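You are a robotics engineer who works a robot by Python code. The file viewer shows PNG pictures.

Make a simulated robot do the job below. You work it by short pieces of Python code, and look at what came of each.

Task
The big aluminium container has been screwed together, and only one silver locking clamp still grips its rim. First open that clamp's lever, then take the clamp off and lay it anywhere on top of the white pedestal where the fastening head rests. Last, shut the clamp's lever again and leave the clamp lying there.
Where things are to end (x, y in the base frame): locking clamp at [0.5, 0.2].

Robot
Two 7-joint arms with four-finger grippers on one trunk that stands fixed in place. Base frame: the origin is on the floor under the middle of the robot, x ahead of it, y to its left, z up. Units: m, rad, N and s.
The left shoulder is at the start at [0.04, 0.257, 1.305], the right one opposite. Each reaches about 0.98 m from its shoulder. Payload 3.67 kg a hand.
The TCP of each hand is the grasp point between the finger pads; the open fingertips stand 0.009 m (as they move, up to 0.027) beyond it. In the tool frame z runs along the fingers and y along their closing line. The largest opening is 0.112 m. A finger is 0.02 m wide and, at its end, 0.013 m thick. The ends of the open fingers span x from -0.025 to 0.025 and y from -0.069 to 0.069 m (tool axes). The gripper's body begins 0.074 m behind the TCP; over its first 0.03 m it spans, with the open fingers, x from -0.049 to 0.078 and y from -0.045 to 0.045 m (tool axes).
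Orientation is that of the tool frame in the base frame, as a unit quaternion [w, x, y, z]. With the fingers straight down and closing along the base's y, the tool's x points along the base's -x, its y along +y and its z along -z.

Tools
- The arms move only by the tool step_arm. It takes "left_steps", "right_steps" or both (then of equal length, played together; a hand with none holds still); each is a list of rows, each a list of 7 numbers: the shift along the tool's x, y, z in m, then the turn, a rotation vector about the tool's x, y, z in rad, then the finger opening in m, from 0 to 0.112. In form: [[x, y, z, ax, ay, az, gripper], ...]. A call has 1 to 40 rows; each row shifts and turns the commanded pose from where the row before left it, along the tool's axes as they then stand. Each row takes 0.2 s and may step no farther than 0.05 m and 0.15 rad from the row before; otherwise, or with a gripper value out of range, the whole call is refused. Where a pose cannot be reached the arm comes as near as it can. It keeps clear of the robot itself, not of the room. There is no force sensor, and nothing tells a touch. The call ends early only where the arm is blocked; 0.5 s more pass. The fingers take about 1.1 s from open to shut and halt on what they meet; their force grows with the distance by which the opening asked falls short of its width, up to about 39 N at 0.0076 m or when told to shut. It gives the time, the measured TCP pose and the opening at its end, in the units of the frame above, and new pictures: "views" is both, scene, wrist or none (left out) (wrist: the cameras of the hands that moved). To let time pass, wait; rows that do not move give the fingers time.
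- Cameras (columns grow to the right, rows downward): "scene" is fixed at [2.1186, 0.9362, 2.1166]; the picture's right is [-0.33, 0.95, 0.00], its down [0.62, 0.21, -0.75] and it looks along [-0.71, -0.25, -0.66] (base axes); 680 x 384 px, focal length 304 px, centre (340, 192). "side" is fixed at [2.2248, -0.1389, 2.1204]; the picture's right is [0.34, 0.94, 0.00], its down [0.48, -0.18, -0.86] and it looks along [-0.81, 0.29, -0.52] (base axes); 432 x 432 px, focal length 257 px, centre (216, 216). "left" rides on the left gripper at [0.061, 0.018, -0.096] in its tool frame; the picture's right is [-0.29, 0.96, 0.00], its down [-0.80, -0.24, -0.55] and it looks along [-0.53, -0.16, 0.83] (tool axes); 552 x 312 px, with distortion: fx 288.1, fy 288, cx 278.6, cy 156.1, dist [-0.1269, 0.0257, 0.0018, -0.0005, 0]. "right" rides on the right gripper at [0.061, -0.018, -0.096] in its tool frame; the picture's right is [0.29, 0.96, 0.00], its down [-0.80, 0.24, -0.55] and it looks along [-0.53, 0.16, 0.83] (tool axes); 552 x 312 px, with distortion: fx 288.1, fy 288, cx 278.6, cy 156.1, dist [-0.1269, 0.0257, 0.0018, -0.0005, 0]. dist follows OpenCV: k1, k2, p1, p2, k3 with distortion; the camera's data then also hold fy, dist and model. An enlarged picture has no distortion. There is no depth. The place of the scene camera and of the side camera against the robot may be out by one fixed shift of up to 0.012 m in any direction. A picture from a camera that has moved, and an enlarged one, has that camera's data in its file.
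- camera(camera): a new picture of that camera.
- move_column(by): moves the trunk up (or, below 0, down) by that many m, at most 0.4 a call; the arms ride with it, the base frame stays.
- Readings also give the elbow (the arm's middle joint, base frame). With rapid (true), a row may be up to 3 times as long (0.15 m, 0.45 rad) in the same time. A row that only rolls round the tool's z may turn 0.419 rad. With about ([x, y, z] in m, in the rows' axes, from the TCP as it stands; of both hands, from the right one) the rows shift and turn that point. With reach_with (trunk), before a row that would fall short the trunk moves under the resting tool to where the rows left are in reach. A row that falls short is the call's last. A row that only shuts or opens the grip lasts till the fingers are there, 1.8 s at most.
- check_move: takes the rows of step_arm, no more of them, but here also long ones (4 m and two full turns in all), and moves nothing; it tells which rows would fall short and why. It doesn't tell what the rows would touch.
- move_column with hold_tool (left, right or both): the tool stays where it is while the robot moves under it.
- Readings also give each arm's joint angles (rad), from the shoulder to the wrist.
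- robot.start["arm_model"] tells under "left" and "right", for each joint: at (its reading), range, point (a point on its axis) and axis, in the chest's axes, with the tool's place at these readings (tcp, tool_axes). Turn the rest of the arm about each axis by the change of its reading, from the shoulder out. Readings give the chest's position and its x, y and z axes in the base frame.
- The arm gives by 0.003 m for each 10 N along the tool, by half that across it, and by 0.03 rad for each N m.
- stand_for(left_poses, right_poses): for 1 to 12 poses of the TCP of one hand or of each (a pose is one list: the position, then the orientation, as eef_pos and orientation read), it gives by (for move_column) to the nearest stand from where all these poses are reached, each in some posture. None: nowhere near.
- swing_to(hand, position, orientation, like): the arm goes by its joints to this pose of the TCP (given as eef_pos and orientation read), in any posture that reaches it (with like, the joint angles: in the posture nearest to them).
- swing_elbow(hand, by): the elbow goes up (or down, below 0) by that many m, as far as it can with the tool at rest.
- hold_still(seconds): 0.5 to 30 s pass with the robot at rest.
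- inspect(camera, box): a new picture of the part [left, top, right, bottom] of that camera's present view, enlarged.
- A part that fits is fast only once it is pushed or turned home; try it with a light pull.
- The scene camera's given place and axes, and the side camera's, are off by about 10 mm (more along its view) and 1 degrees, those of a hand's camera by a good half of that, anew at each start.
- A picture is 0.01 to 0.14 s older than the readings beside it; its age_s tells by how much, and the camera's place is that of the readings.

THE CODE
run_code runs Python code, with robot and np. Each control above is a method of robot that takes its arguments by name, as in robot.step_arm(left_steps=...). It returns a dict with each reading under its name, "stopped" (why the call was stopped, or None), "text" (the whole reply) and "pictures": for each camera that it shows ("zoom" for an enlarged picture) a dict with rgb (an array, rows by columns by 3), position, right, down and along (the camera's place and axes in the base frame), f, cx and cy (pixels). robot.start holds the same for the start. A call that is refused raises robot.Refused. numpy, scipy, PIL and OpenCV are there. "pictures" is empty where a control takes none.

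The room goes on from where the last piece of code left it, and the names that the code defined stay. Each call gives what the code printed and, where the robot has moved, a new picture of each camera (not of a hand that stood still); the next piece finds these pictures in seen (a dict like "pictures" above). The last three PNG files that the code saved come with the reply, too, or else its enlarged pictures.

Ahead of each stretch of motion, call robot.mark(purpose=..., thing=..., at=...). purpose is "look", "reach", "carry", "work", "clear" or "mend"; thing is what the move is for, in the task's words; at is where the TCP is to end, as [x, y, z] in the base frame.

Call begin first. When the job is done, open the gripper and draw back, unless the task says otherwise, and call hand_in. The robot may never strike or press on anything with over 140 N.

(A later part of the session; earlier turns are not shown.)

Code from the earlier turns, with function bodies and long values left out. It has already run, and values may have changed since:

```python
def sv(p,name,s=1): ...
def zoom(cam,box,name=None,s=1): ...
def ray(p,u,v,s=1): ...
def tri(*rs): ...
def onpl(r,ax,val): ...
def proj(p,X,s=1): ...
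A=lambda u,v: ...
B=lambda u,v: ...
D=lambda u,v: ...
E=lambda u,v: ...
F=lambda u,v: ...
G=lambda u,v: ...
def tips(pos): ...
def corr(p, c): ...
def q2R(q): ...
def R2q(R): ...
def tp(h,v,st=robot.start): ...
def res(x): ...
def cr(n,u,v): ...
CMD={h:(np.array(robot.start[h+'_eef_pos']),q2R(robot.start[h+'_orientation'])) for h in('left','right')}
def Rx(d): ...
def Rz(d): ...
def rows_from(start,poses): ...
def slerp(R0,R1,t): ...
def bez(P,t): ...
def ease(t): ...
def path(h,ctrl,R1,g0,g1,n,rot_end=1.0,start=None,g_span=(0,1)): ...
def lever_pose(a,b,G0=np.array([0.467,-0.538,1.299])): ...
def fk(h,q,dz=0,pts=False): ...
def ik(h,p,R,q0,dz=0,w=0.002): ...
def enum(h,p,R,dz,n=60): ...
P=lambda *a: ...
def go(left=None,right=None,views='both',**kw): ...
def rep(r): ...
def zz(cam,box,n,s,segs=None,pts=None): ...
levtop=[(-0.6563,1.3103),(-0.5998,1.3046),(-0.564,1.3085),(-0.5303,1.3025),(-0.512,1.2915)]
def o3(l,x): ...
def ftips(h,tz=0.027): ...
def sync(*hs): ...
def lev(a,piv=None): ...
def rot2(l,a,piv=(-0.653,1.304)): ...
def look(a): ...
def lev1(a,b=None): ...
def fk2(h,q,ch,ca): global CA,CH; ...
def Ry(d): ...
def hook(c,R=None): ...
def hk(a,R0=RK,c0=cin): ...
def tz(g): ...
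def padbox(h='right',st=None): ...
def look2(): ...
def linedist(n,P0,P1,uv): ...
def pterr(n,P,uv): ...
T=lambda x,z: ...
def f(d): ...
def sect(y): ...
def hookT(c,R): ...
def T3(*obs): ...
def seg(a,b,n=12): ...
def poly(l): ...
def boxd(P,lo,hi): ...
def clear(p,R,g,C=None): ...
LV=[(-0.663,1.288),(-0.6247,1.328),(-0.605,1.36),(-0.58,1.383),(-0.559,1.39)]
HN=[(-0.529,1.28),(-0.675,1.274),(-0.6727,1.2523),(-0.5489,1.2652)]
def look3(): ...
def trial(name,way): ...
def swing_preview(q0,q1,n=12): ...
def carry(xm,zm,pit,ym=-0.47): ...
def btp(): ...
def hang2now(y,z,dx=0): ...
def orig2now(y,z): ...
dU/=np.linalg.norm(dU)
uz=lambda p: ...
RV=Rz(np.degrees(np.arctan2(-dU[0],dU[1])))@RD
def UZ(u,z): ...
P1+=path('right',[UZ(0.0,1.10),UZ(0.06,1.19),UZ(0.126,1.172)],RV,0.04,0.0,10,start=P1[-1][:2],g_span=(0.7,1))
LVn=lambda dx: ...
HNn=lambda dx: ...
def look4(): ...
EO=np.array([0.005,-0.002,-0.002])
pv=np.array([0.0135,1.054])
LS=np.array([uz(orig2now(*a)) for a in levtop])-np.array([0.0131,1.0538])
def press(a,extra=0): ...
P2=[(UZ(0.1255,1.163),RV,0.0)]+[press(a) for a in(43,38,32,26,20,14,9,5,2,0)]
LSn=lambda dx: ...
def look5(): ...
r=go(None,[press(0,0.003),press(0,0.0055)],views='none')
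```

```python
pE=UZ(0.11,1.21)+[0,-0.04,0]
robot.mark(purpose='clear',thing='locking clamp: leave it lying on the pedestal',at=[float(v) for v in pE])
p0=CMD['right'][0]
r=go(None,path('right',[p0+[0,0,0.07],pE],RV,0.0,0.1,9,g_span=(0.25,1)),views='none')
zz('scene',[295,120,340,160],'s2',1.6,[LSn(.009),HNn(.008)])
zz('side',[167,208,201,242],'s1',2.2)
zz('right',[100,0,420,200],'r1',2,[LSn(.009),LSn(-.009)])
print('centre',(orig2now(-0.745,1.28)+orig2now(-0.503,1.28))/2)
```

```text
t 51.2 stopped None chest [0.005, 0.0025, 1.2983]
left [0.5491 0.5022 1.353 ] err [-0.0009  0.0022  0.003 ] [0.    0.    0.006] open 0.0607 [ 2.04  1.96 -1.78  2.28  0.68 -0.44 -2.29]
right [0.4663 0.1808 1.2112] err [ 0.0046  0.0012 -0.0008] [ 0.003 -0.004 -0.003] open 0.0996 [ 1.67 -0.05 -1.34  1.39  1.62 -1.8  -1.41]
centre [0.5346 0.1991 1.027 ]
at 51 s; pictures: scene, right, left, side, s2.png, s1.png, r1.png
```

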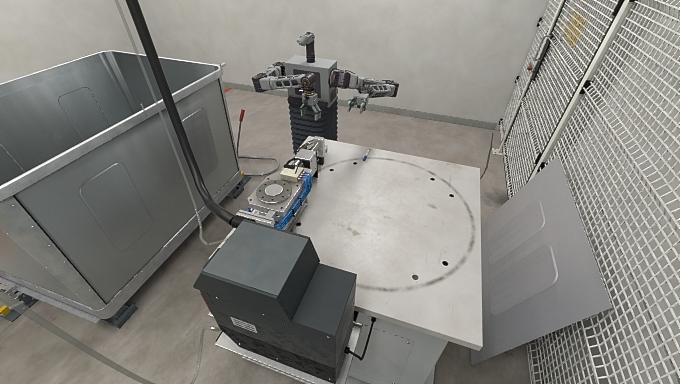

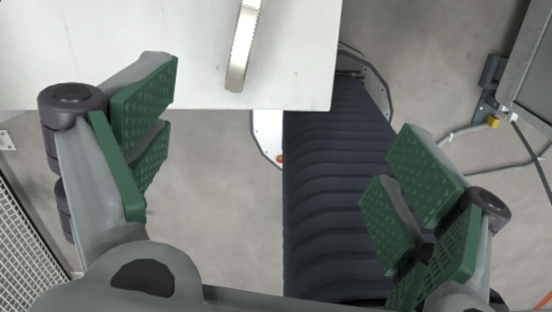

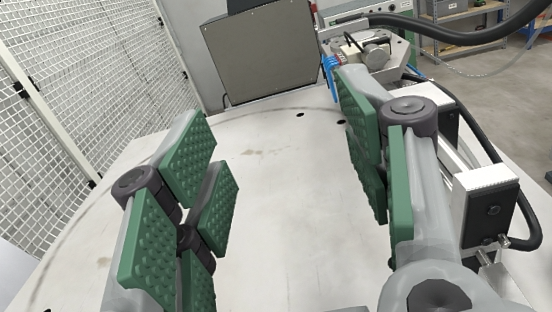

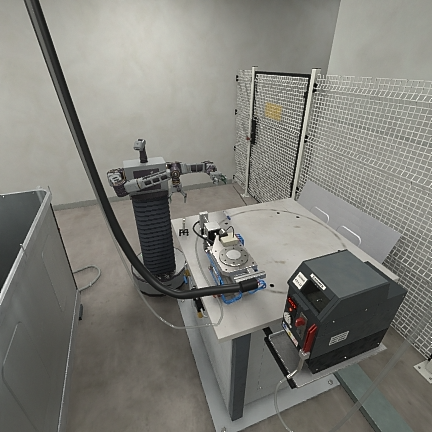

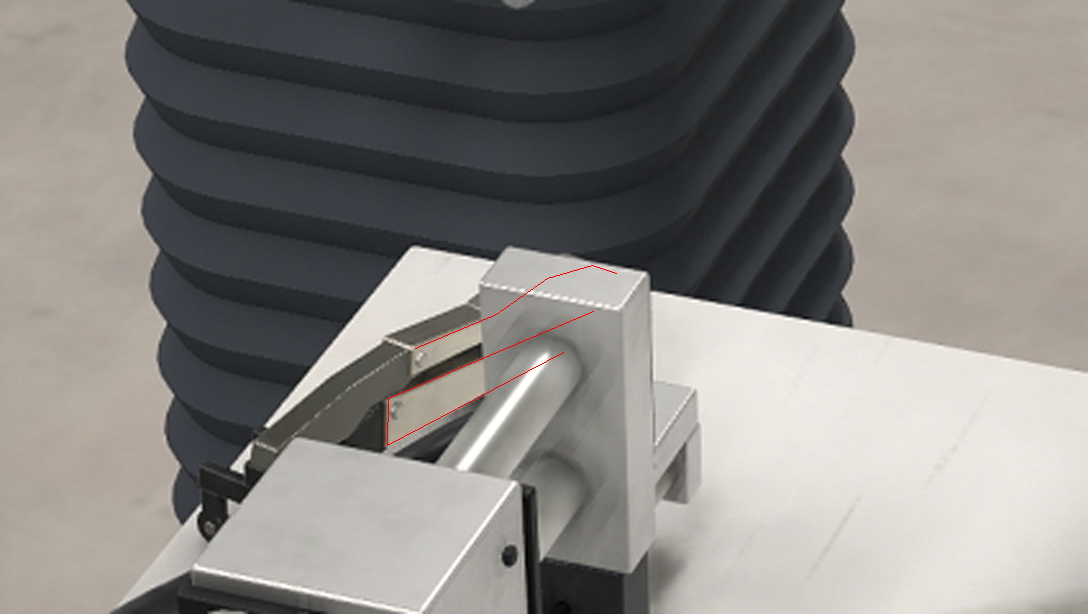

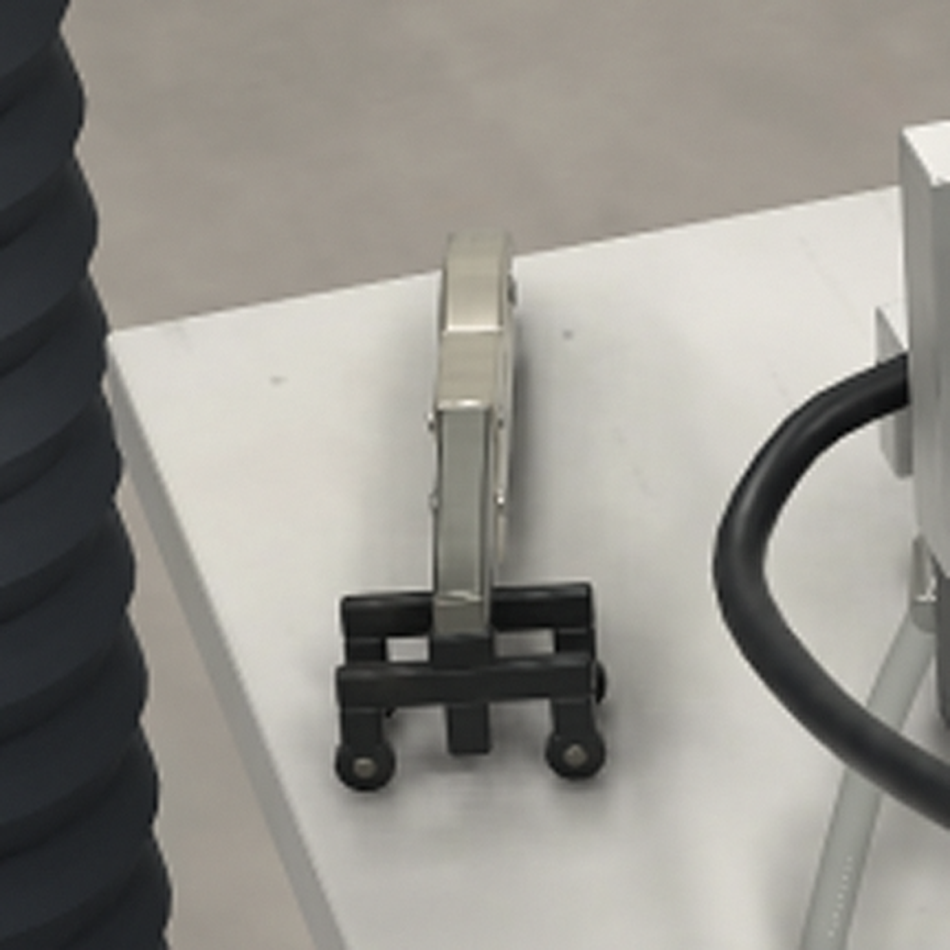

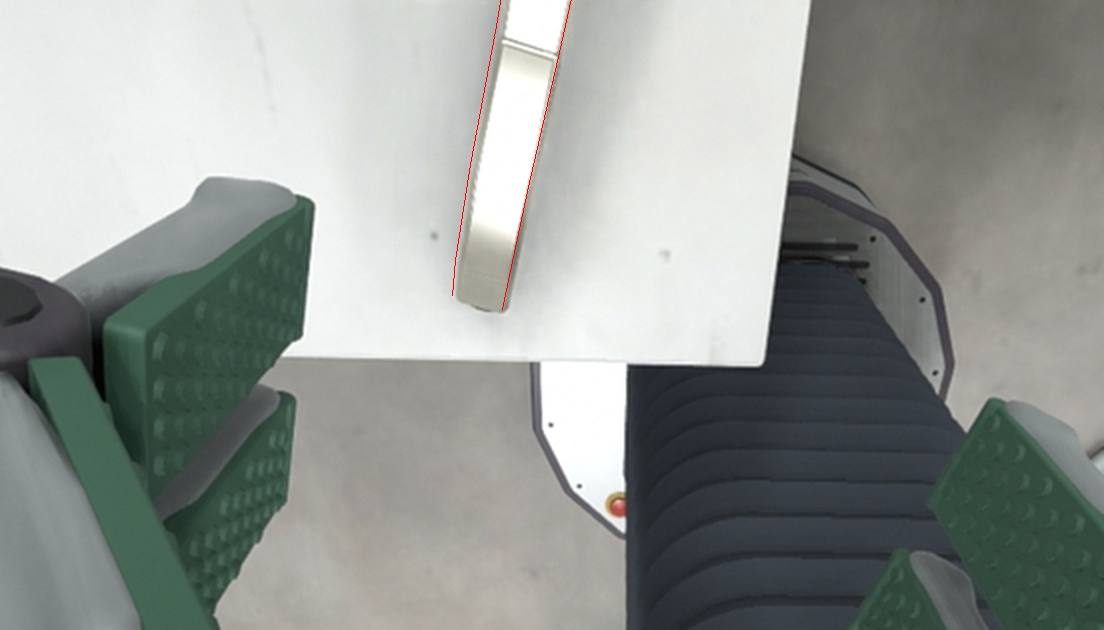

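Request:
hand_in()

```text
Handed in.
```

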